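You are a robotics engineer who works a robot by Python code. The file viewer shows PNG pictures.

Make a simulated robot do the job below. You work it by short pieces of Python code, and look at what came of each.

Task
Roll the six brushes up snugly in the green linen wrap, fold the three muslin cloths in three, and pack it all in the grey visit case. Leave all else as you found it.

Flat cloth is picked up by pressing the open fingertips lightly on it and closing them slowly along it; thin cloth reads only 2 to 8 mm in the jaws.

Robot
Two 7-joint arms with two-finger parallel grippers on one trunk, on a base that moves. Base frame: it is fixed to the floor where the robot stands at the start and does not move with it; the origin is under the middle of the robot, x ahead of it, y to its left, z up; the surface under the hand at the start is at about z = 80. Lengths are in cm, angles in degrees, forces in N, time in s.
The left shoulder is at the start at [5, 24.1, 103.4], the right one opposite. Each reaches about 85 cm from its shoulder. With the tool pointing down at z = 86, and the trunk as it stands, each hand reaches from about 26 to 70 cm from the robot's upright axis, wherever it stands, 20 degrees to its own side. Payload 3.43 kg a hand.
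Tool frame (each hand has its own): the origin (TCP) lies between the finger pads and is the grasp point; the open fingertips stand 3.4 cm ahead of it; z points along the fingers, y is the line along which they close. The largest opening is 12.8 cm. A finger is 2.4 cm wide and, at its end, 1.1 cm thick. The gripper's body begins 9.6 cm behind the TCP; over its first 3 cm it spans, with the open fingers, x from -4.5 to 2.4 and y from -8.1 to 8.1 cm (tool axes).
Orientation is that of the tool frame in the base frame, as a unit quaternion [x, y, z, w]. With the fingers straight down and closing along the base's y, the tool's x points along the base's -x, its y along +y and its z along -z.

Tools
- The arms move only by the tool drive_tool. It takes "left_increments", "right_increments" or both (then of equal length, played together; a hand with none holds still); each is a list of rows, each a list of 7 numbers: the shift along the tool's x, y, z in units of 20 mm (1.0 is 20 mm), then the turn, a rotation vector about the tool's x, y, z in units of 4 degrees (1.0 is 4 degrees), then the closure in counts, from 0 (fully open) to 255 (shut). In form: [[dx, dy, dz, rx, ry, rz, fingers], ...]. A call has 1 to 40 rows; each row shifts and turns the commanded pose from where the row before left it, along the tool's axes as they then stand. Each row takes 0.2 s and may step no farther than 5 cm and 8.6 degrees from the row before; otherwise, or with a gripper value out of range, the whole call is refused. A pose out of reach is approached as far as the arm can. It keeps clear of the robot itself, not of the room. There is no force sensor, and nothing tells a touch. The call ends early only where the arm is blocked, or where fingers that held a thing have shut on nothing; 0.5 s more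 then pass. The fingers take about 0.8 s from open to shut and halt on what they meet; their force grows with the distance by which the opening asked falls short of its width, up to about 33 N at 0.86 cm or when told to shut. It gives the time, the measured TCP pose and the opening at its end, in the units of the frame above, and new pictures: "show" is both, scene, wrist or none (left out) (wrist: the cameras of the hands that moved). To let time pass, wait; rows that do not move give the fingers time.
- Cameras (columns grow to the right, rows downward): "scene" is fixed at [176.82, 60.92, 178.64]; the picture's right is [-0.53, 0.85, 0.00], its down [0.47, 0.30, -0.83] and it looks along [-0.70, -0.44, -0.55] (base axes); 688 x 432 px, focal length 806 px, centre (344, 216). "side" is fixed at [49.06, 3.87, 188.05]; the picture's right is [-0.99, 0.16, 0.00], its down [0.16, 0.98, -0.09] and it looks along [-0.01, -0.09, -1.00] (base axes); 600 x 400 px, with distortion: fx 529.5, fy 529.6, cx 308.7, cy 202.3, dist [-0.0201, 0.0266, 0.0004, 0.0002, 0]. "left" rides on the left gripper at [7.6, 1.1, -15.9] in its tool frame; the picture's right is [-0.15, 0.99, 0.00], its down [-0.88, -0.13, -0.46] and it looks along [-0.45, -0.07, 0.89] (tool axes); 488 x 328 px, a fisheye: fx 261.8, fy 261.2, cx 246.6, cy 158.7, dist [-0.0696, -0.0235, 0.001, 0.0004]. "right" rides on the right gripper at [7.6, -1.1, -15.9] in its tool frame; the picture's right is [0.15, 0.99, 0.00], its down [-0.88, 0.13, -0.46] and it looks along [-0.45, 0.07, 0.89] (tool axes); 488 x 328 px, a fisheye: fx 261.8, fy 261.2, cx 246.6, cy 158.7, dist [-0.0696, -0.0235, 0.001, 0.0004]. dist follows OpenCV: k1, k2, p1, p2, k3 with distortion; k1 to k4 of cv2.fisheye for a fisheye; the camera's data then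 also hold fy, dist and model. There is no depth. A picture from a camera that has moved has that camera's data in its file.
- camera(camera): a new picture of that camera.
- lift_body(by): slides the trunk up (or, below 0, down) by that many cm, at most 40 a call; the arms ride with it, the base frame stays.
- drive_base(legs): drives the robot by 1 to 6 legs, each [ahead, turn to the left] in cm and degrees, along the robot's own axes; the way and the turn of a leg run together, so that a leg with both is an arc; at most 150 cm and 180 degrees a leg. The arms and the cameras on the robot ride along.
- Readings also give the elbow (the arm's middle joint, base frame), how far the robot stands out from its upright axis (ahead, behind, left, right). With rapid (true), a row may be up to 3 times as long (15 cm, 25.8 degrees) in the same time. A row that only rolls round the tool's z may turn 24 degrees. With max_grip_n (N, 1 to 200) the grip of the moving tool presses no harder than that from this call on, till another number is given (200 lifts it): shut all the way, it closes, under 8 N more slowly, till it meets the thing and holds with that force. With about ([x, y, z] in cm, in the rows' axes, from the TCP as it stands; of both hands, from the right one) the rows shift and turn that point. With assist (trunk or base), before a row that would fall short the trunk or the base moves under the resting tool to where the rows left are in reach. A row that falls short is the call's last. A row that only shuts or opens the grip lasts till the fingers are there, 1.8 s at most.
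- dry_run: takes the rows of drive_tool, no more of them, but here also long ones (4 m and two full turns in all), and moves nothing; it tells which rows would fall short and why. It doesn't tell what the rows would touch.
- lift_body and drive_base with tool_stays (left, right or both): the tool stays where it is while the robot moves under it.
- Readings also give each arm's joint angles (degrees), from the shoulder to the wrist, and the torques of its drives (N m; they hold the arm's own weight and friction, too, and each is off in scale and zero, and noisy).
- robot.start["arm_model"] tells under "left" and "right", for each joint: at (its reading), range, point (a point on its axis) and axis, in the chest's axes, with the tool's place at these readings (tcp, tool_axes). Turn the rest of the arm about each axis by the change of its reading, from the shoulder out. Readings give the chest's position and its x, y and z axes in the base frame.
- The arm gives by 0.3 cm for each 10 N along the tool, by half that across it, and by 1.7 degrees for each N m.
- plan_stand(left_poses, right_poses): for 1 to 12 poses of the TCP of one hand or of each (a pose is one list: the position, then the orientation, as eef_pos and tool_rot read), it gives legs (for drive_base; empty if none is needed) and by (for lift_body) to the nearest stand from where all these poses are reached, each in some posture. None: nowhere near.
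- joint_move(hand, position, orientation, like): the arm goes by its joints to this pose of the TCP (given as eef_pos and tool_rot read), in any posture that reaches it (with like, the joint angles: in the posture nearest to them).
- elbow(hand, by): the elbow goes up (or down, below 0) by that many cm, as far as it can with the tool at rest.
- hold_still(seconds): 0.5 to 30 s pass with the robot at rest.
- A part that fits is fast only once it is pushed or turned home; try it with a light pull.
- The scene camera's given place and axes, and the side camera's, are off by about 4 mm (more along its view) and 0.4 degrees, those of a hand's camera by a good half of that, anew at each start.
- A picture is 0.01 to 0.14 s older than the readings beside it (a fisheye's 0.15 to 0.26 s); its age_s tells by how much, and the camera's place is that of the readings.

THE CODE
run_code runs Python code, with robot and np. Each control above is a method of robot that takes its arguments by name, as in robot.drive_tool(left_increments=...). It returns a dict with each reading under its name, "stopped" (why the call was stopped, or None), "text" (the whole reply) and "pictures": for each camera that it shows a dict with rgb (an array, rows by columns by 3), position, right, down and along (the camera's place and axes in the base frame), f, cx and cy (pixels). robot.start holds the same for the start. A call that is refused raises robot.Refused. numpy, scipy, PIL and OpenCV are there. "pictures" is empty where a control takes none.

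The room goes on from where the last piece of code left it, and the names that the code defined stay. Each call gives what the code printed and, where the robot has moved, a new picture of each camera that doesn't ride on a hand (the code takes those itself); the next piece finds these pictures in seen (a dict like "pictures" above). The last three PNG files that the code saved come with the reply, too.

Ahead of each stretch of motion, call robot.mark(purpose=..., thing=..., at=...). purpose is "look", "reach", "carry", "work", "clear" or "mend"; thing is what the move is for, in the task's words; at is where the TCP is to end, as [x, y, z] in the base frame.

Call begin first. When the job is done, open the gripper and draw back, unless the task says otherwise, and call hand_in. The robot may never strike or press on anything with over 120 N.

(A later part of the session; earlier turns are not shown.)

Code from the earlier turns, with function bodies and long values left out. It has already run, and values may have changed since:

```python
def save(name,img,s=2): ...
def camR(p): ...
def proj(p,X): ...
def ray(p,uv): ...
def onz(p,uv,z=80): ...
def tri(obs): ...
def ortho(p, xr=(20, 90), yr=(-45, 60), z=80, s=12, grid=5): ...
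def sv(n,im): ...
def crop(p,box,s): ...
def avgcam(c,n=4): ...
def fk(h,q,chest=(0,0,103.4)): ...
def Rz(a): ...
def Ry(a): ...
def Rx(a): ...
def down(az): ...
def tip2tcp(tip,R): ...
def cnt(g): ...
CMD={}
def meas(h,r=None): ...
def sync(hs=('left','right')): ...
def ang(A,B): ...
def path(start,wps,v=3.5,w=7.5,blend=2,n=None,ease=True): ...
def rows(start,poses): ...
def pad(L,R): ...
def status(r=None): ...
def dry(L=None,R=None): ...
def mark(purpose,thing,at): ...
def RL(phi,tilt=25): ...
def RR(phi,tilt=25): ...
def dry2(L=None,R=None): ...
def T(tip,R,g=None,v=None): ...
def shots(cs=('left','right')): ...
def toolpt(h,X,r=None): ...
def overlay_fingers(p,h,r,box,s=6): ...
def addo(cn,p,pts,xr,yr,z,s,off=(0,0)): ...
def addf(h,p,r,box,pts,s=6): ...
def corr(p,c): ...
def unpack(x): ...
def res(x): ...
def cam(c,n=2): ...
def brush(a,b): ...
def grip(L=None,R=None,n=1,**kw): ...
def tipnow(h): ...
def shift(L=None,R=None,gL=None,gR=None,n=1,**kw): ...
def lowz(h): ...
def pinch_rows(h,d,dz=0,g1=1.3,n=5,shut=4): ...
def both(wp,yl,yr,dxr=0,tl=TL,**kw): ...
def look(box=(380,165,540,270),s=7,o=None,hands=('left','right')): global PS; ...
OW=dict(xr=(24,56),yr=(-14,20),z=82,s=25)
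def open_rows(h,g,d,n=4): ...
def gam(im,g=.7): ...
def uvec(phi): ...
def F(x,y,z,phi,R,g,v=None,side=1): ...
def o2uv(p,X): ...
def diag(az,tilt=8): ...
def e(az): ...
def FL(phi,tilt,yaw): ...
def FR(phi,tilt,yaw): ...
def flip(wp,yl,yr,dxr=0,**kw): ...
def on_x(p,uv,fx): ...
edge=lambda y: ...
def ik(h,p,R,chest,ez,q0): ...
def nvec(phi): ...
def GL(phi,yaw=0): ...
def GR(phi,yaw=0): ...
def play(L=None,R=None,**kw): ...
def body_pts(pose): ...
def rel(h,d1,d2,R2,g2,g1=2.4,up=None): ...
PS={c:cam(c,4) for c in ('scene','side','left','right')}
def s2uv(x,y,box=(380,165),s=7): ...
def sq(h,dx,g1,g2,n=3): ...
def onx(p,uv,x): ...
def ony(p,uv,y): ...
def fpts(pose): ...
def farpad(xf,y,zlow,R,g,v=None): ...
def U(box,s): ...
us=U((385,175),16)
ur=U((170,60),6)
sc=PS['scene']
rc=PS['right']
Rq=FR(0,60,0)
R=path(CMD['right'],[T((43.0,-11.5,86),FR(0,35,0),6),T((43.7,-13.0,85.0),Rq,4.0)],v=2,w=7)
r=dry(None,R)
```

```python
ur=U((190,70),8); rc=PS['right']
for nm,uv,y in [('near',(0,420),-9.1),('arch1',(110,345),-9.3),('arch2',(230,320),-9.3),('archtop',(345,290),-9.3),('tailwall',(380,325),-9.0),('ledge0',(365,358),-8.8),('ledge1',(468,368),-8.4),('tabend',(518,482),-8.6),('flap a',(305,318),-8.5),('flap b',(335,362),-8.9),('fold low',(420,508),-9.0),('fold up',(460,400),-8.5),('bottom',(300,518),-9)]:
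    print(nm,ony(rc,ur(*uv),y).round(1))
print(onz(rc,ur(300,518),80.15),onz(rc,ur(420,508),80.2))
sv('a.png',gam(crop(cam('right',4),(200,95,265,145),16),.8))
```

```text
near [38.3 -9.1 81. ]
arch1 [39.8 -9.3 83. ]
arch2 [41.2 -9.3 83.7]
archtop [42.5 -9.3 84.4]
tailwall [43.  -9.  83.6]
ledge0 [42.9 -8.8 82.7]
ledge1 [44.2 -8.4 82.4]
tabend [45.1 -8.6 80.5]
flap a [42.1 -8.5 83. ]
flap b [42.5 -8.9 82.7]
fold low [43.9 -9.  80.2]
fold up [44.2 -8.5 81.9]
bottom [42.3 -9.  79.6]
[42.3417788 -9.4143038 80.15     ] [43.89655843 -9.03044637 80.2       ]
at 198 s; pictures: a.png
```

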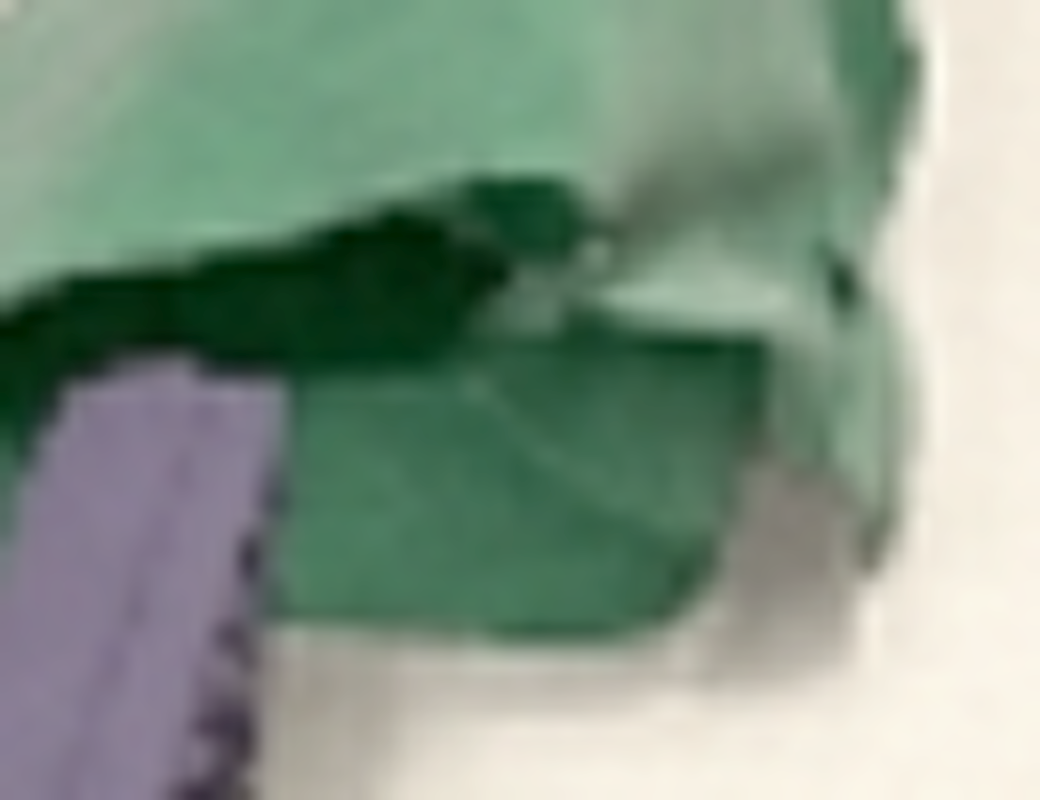

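```python
Rq=FR(0,30,0); y=-3.0
R=path(CMD['right'],[T((42.6,-8.0,86.2),FR(0,45,0),7.4),farpad(45.95,y-.8,84.0,Rq,7.6),farpad(45.95,y,80.2,Rq,7.6,1.5)],v=2.2,w=6)
r=dry(None,R)
if 'every row' in r['text']:
    mark('reach','green linen wrap with the brushes',R[-1][0]); play(None,R)
    mark('work','green linen wrap with the brushes',R[-1][0]); grip(R=3.4,max_grip_n=15)
    r=robot.hold_still(seconds=.5); print(r['left_finger_gap'],r['right_finger_gap'])
    look(o=OW)
```

```text
10 rows; every row is in reach
L pos [42.26  9.63 83.91] err [0.01 0.02 0.08] rot err 0.3 gap 3.55 q [106.1, 40.8, -113.7, 110.8, -73.9, 56.5, -27.7] elb [28.9, 43.0, 114.4]
R pos [42.09 -4.79 83.74] err [-0.06 -0.09 -0.  ] rot err 0.2 gap 7.52 q [102.8, 39.5, -113.5, 110.4, -70.7, 45.3, -30.0] elb [29.6, -42.4, 113.1]
t 200.2 stopped None chest [-0.01, -0.0, 108.36]
wall 31 s, rows 10
L pos [42.25  9.64 83.91] err [0.   0.03 0.08] rot err 0.3 gap 3.65 q [106.0, 40.8, -113.7, 110.6, -73.7, 56.6, -27.8] elb [28.9, 43.0, 114.4]
R pos [42.08 -4.8  83.82] err [-0.07 -0.1   0.08] rot err 0.4 gap 3.84 q [103.0, 39.7, -113.5, 110.8, -71.2, 45.0, -29.6] elb [29.6, -42.5, 113.2]
t 202.8 stopped None chest [-0.01, -0.0, 108.36]
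wall 34 s, rows 1
3.65 3.84
at 203 s; pictures: scene, side, a.png, b.png, c.png
```

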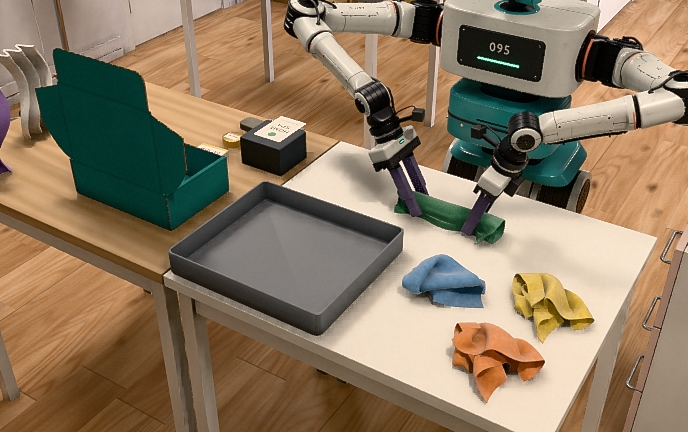

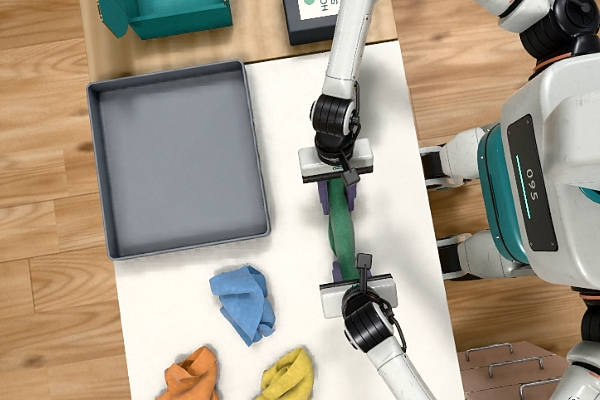

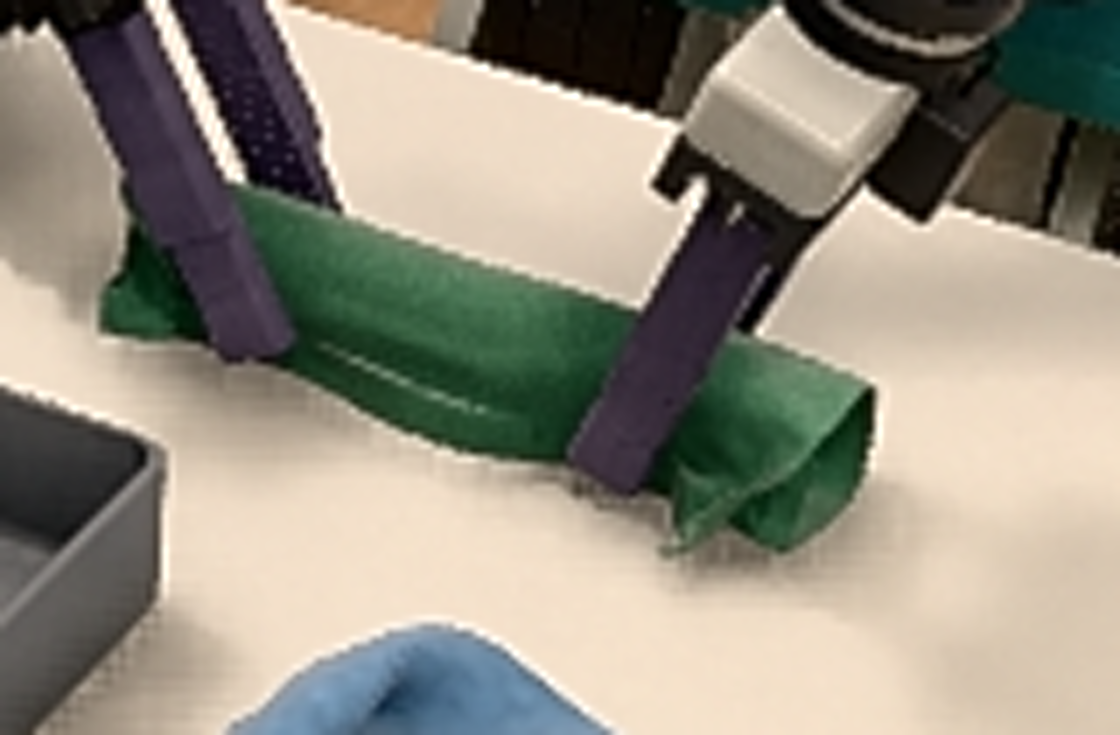

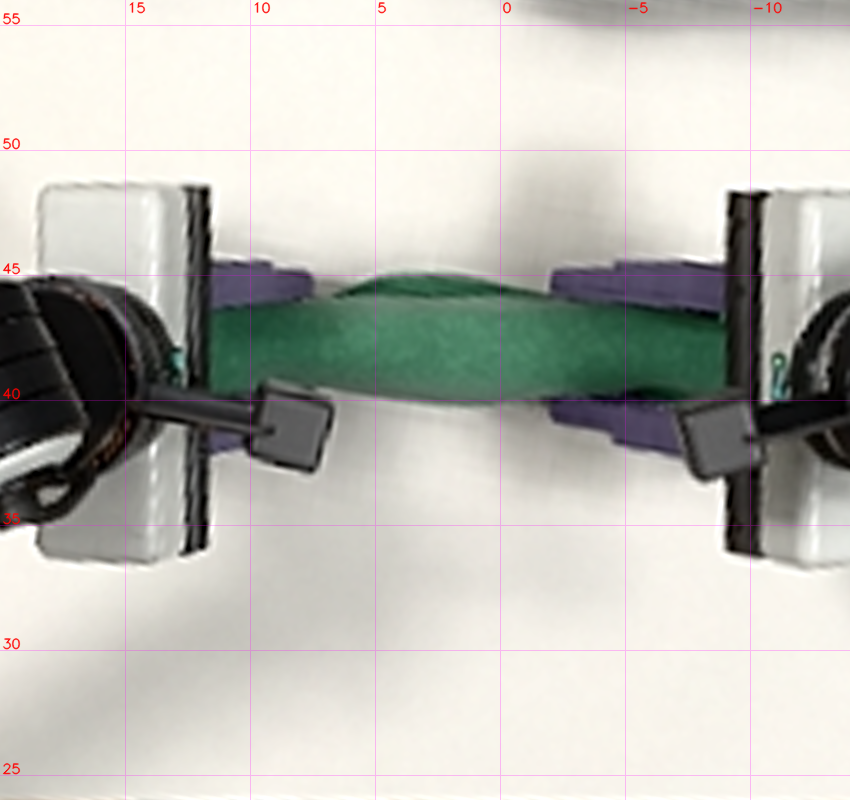

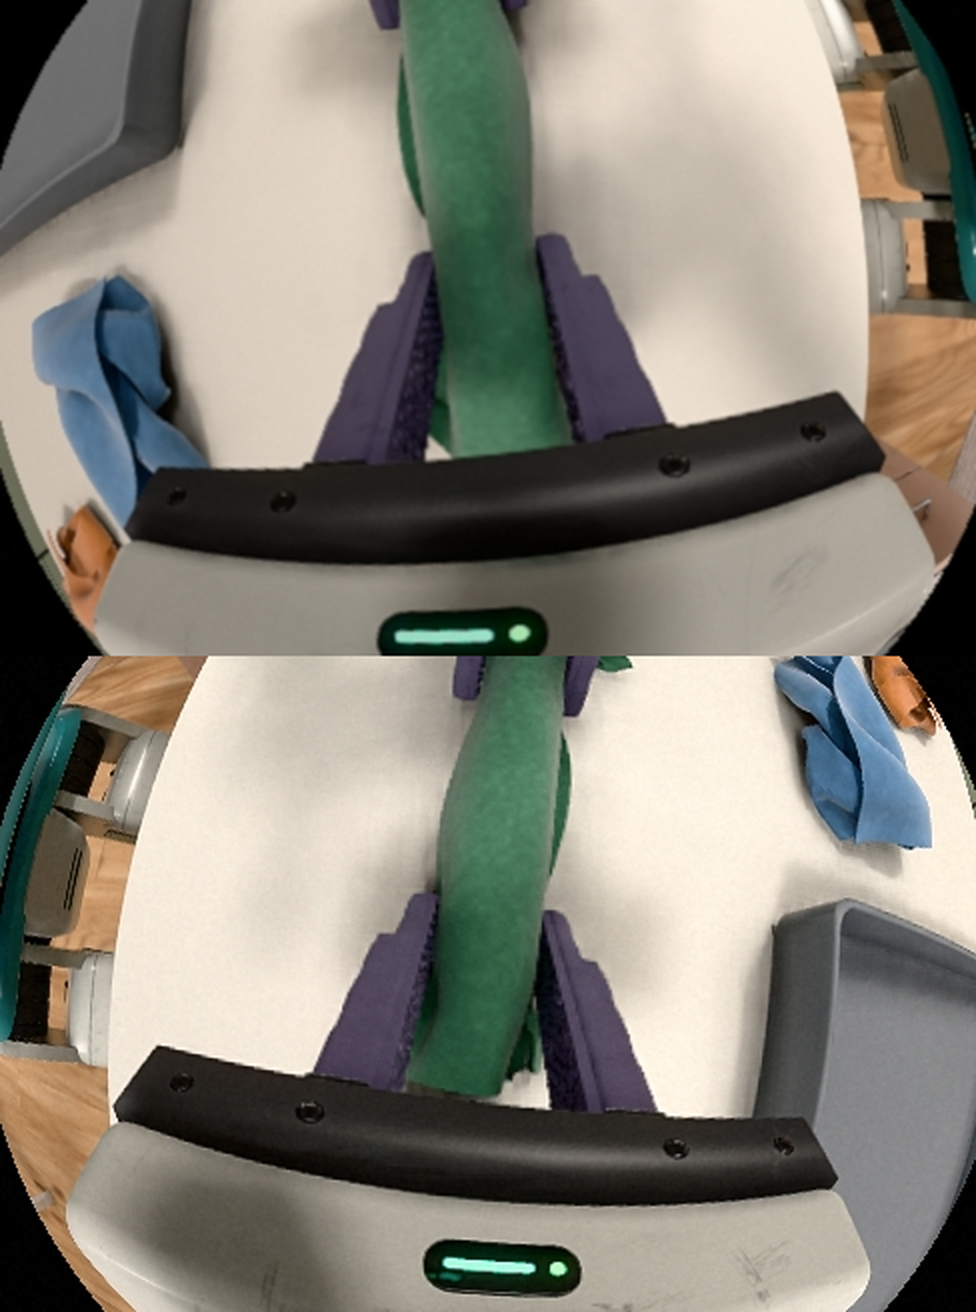

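```python
p,Rm,g0=CMD['left']
L=[(p,Rm,6.0)]
L+=path(L[-1],[T((42.3,9.8,85),Rm,7.0),farpad(46.0,14.5,85.2,FL(3,12,0),8.4)],v=2.0)
r=dry(L,None)
if 'every row' in r['text']:
    mark('reach','green linen wrap (tail corner)',L[-1][0]); play(L,None,max_grip_n=200); look(o=OW)
    sv('a.png',np.hstack([gam(crop(PS['scene'],(455,200,520,255),12),.6),gam(crop(PS['left'],(170,50,280,160),6),.6)]))
```

```text
8 rows; every row is in reach
L pos [41.89 15.26 89.1 ] err [-0.08  0.05  0.05] rot err 0.2 gap 8.25 q [114.1, 45.2, -112.8, 109.5, -66.6, 70.8, -32.4] elb [26.4, 44.8, 117.0]
R pos [42.11 -4.82 83.73] err [-0.04 -0.12 -0.01] rot err 0.2 gap 3.61 q [102.7, 39.6, -113.3, 110.4, -70.5, 45.4, -30.1] elb [29.6, -42.5, 113.0]
t 205.8 stopped None chest [0.0, -0.0, 108.25]
wall 27 s, rows 8
at 207 s; pictures: scene, side, b.png, c.png, a.png
```

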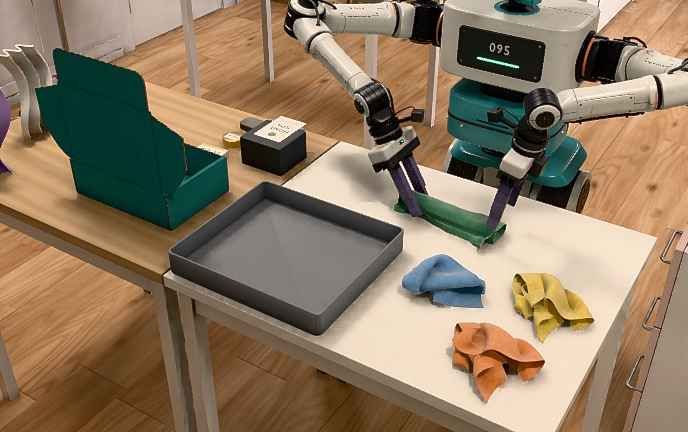

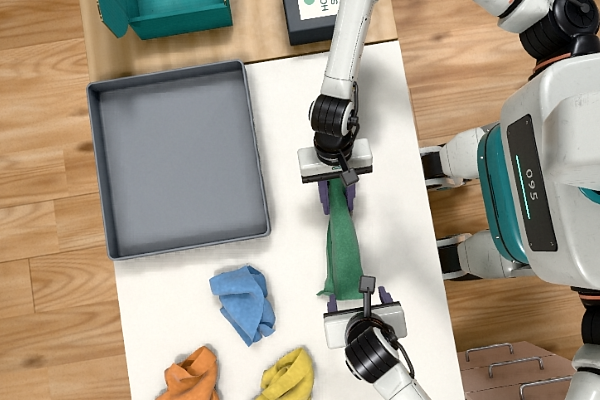

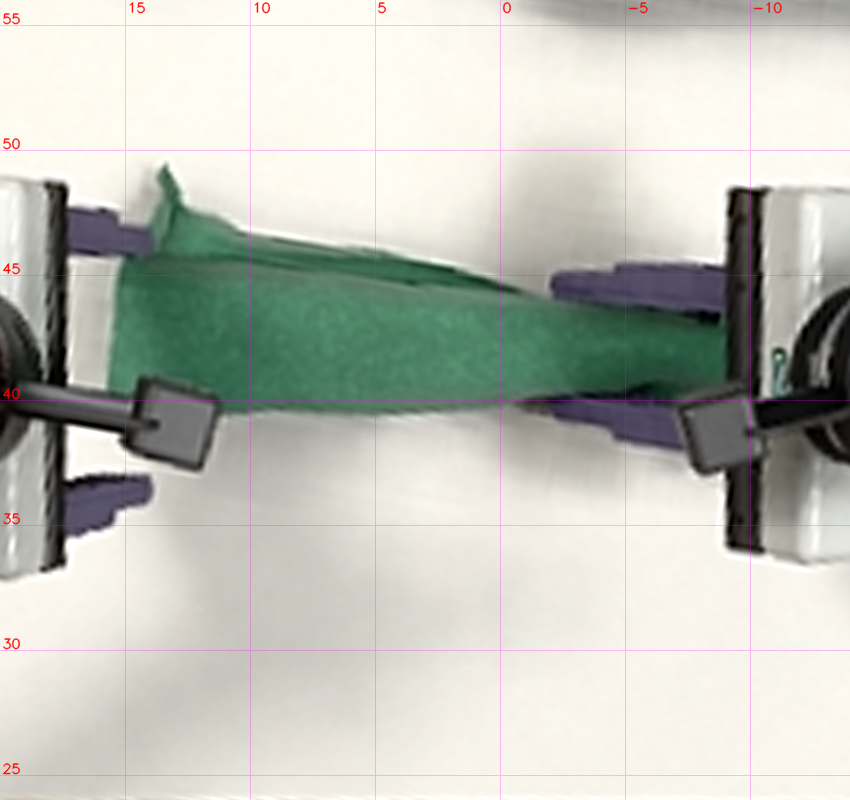

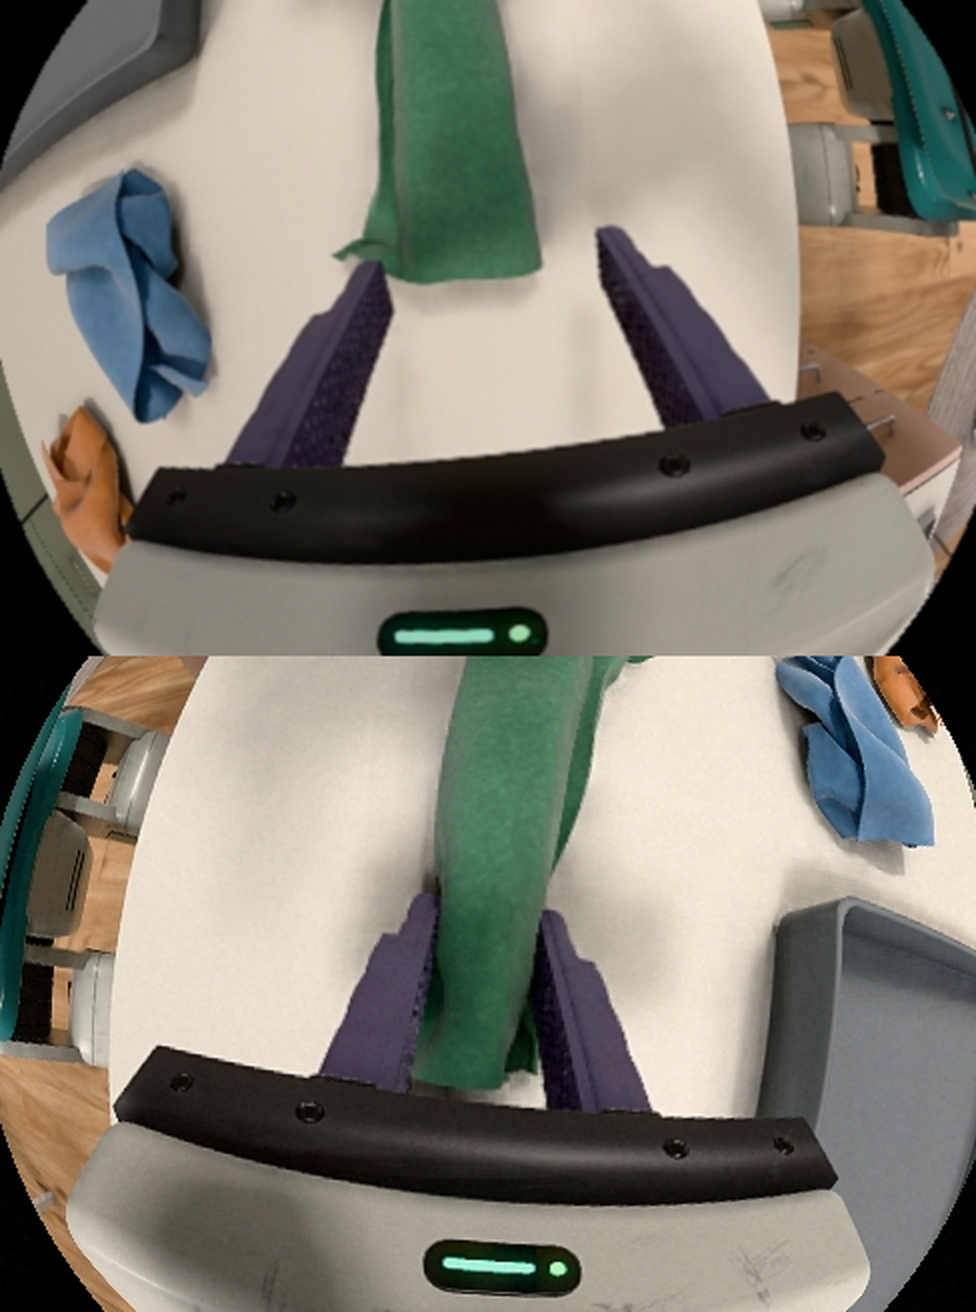

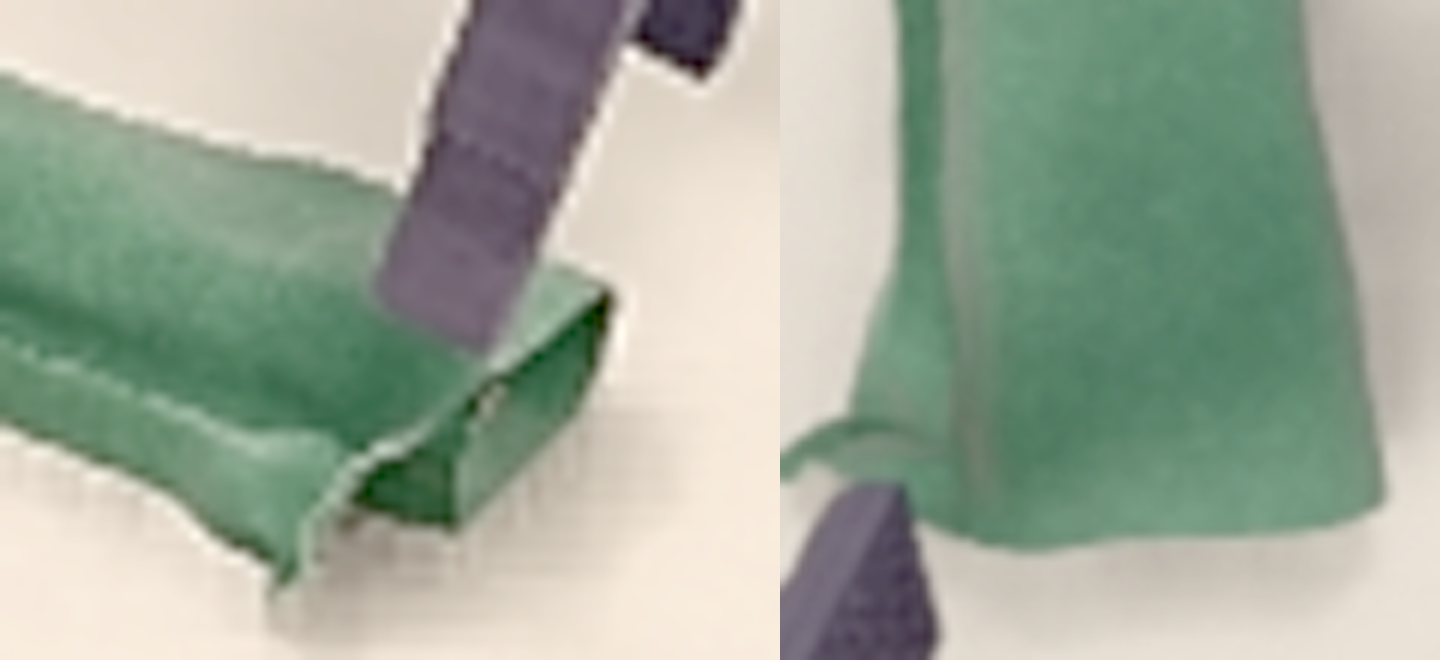

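```python
Rq=FL(3,1,0); y=12.7
L=path(CMD['left'],[farpad(46.9,y+.2,83.2,Rq,9.6,1.5),farpad(46.9,y,79.95,Rq,9.6,.9)],blend=1.2,w=5)
L+=[L[-1]]
L+=path(L[-1],[farpad(49.9,y-.8,79.95,Rq,9.6,.6)],blend=1)
r=dry(L,None)
if 'every row' in r['text']:
    mark('work','green linen wrap (tail corner)',L[-1][0]); play(L,None); print(lowz('left')); look(o=OW)
```

```text
15 rows; every row is in reach
L pos [45.19 11.96 83.81] err [-0.09  0.    0.14] rot err 0.3 gap 9.53 q [108.9, 28.0, -116.7, 98.3, -72.2, 71.2, -27.1] elb [32.0, 37.1, 116.7]
R pos [42.12 -4.83 83.75] err [-0.03 -0.13  0.01] rot err 0.2 gap 3.59 q [102.6, 39.6, -113.4, 110.4, -70.7, 45.2, -29.9] elb [29.6, -42.5, 113.1]
t 210.8 stopped None chest [-0.02, 0.0, 108.4]
wall 39 s, rows 15
[np.float64(80.61), np.float64(80.12)]
at 211 s; pictures: scene, side, a.png, b.png, c.png
```

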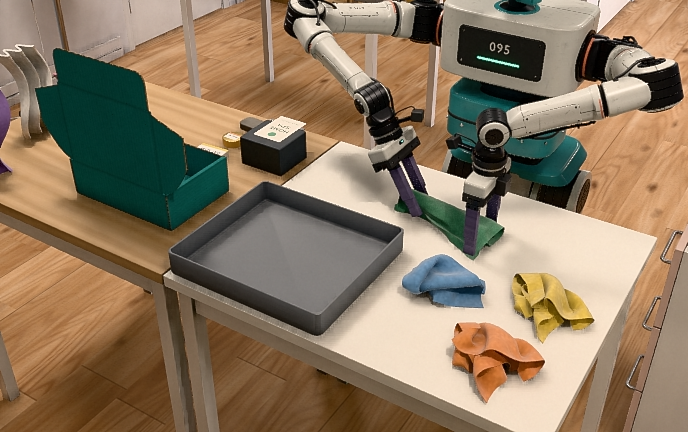

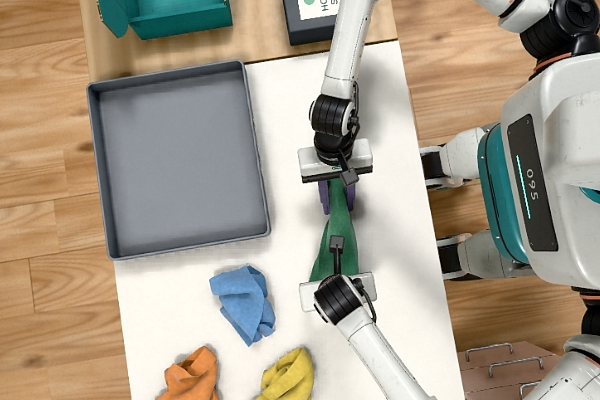

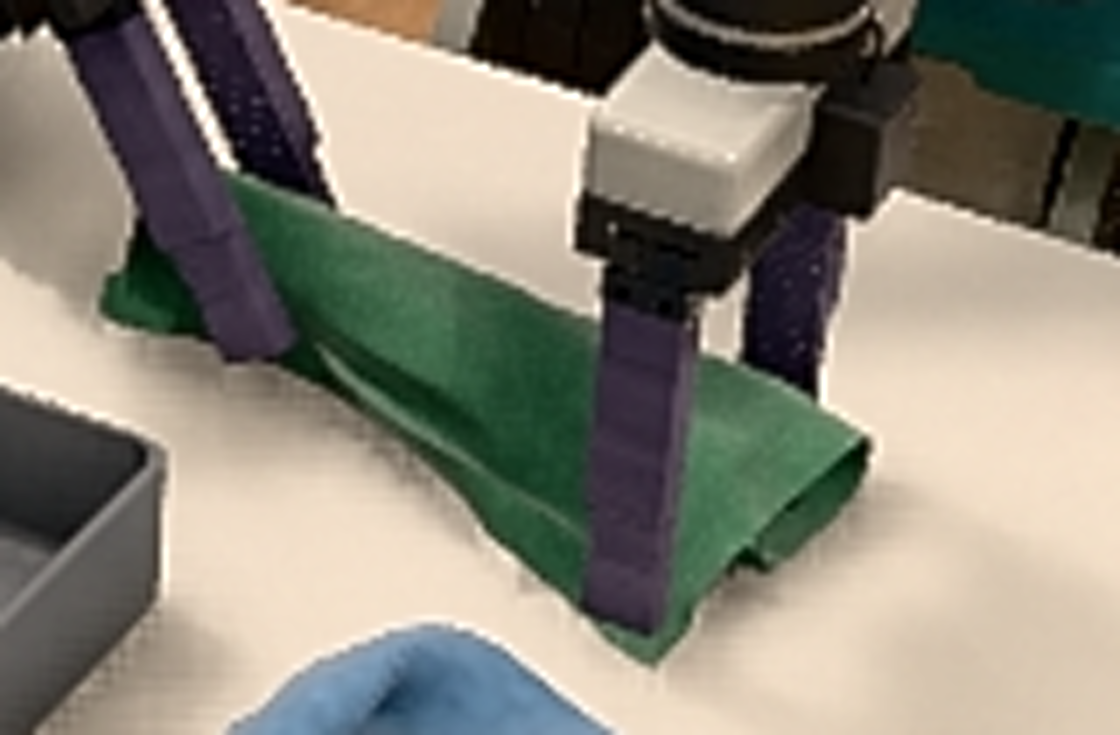

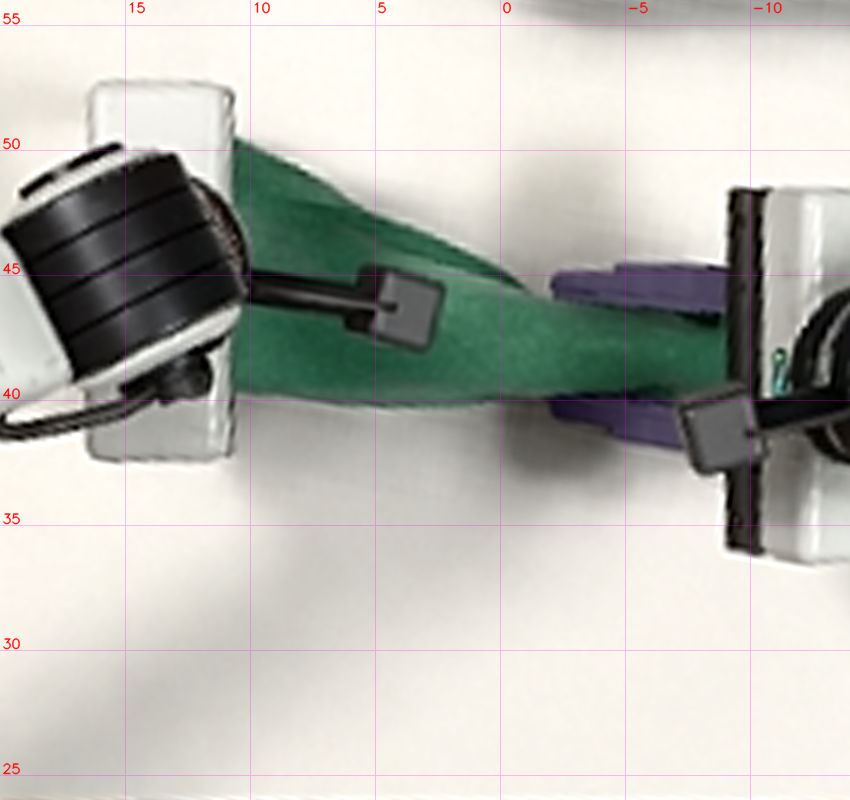

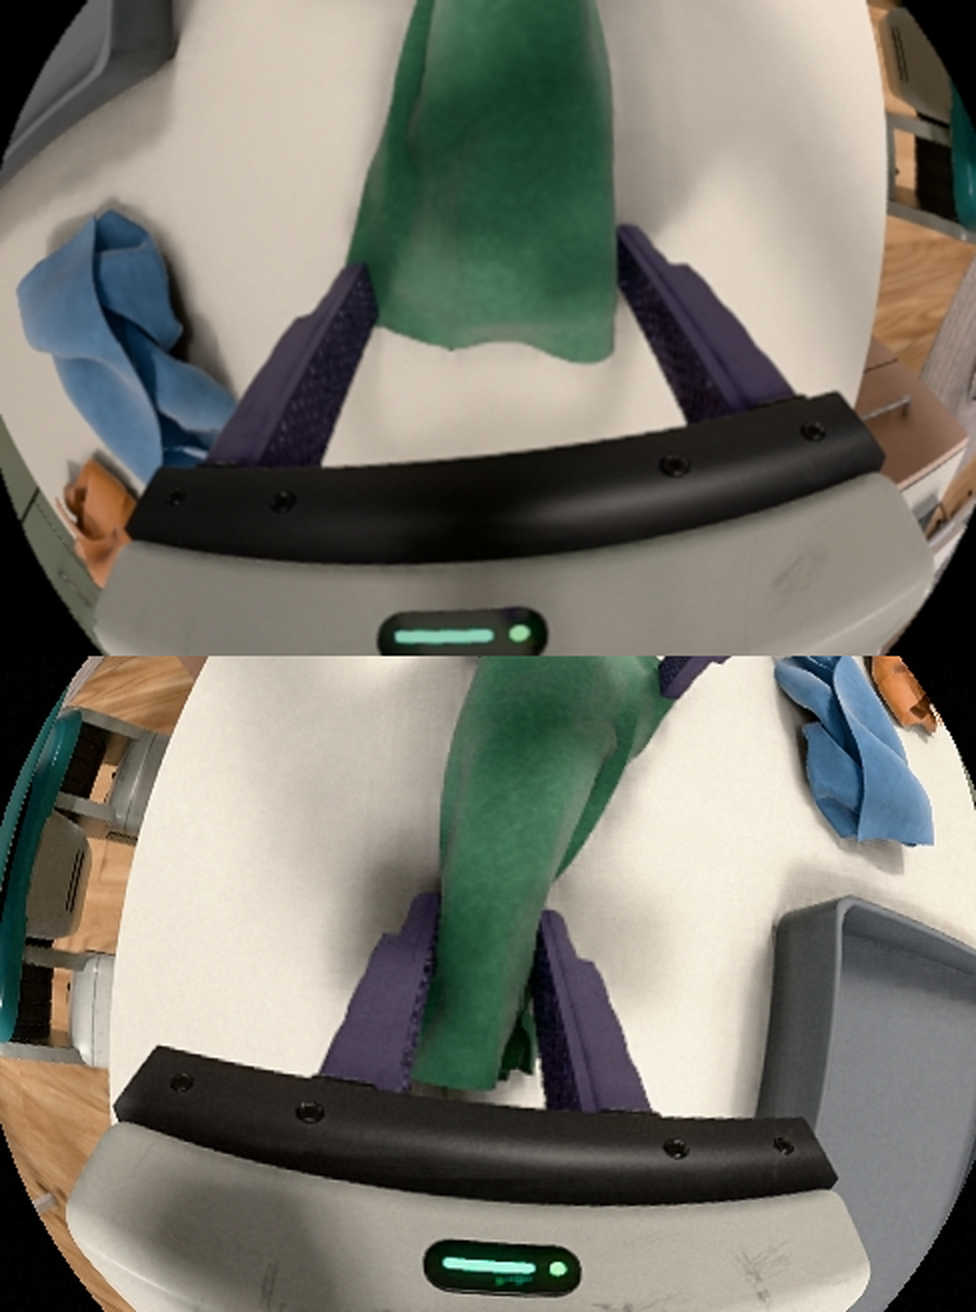

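```python
sc=PS['scene']
print('inner fold left mouth',onz(sc,s2uv(768,570),80.15).round(1),onz(sc,s2uv(740,560),80.15).round(1),'corner',onz(sc,s2uv(655,663),80.15).round(1))
for z in (81,81.5,82,82.5): print(z,'near top mouth',onz(sc,s2uv(868,438),z).round(1),'mouth top',onz(sc,s2uv(790,500),z).round(1))
sv('a.png',gam(crop(sc,(410,185,515,265),12),.6))
sv('b.png',np.hstack([gam(crop(PS['left'],(165,0,325,200),5),.6),gam(crop(PS['right'],(200,0,360,200),5),.6)]))
```

```text
inner fold left mouth [45.7 14.6 80.2] [45.7 13.7 80.2] corner [51.8 13.7 80.2]
81 near top mouth [38.9 14.8 81. ] mouth top [43.2 14.1 81. ]
81.5 near top mouth [39.6 15.  81.5] mouth top [43.9 14.3 81.5]
82 near top mouth [40.3 15.3 82. ] mouth top [44.6 14.6 82. ]
82.5 near top mouth [41.  15.5 82.5] mouth top [45.3 14.8 82.5]
at 211 s; pictures: a.png, b.png
```

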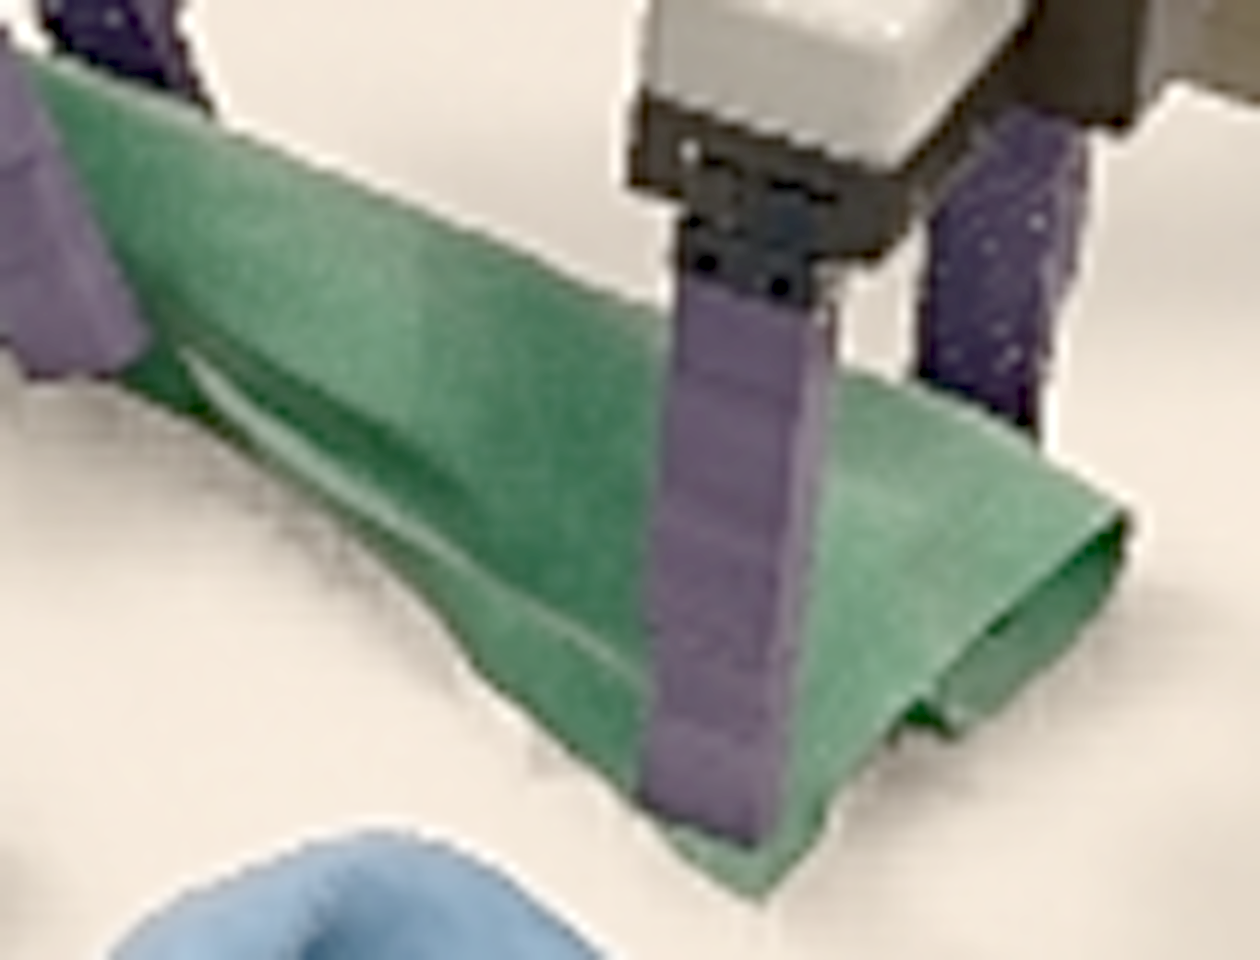

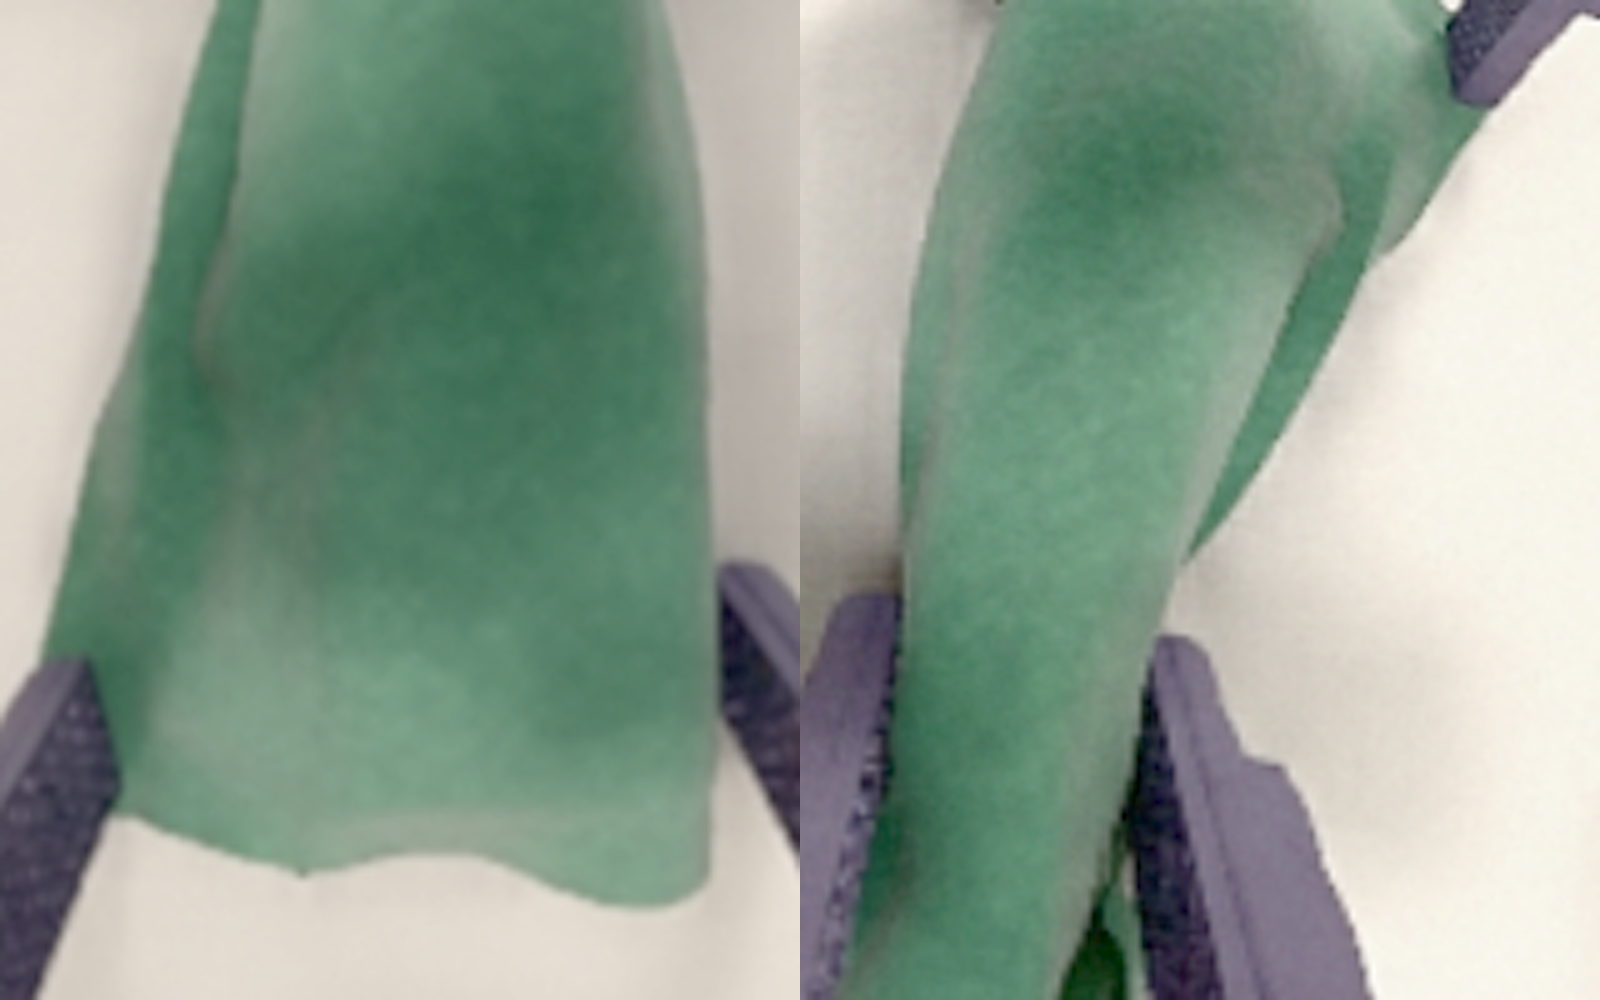

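```python
Rq=FL(0,14,0); y=9.6; p,Rm,g0=CMD['left']
L=path(CMD['left'],[(p+[-.2,0,1.6],Rm,9.2,1.2),farpad(46.6,y+.8,83.4,FL(1,9,0),7.4,1.6),farpad(45.35,y+.2,82.8,Rq,6.2,1.0),farpad(45.25,y,80.24,Rq,6.0,.9)],blend=1.2,w=5)
r=dry(L,None)
if 'every row' in r['text']:
    mark('reach','green linen wrap with the brushes',L[-1][0]); play(L,None)
    p,Rm,g0=CMD['left']; mark('work','green linen wrap with the brushes',p+[.6,0,0])
    play([(p+[.2,0,0],Rm,5.0),(p+[.4,0,0],Rm,4.2),(p+[.6,0,0],Rm,3.4),(p+[.6,0,0],Rm,3.3)],None); print(lowz('left')); look(o=OW)
```

```text
9 rows; every row is in reach
STOPPED time_s: 213.7
left_eef_pos: [42.23, 10.35, 83.84]
left_tool_rot: [-0.701, 0.703, -0.084, -0.084]
left_finger_gap: 6.15
left_joint angles: [108.5, 37.8, -115.4, 110.2, -74.6, 59.9, -24.9]
left_joint torques: [12.41, 0.0, 6.65, -0.68, 0.15, -0.14, -0.12]
left_elbow: [29.5, 41.7, 115.6]
right_eef_pos: [42.11, -4.82, 83.77]
right_tool_rot: [0.683, 0.683, 0.182, -0.184]
right_finger_gap: 3.59
right_joint angles: [102.8, 39.7, -113.2, 110.4, -70.4, 45.5, -30.1]
right_joint torques: [13.18, 0.28, 6.78, -1.06, 0.14, -0.47, 0.03]
right_elbow: [29.6, -42.5, 113.0]
left joints allow a turn about the tool's z of: [150.0, -210.0]
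trunk travel left (down, up): [-25.4, 14.7]
robot x, y, heading: [-0.2, -0.03, 0.1]
stands out: [49.0, 28.0, 48.0, 49.0]
chest position: [-0.0, 0.0, 108.25]
chest axes: [[1.0, 0.0, 0.0], [0.0, 1.0, 0.0], [0.0, 0.0, 1.0]]
stopped in row 9 (right hand): the held thing left the tool; the commanded pose is now the measured one
L pos [42.23 10.35 83.84] err [-0.02 -0.07  0.01] rot err 0.4 gap 6.15 q [108.5, 37.8, -115.4, 110.2, -74.6, 59.9, -24.9] elb [29.5, 41.7, 115.6]
R pos [42.11 -4.82 83.77] err [-0.04 -0.12  0.03] rot err 0.2 gap 3.59 q [102.8, 39.7, -113.2, 110.4, -70.4, 45.5, -30.1] elb [29.6, -42.5, 113.0]
t 213.7 stopped stopped in row 9 (right hand): the held thing left the tool; the commanded pose is now the measured one chest [-0.0, 0.0, 108.25]
wall 27 s, rows 9
L pos [42.79 10.34 83.9 ] err [-0.04 -0.01  0.06] rot err 0.5 gap 3.55 q [108.1, 37.4, -115.0, 108.8, -74.0, 60.4, -26.4] elb [29.7, 41.5, 115.5]
R pos [42.13 -4.82 83.79] err [-0.02 -0.12  0.05] rot err 0.0 gap 3.42 q [102.8, 39.7, -113.3, 110.4, -70.5, 45.5, -30.1] elb [29.6, -42.5, 113.0]
t 215.4 stopped None chest [-0.0, 0.0, 108.25]
wall 17 s, rows 4
[np.float64(80.32), np.float64(80.31)]
at 215 s; pictures: scene, side, a.png, b.png, c.png
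```

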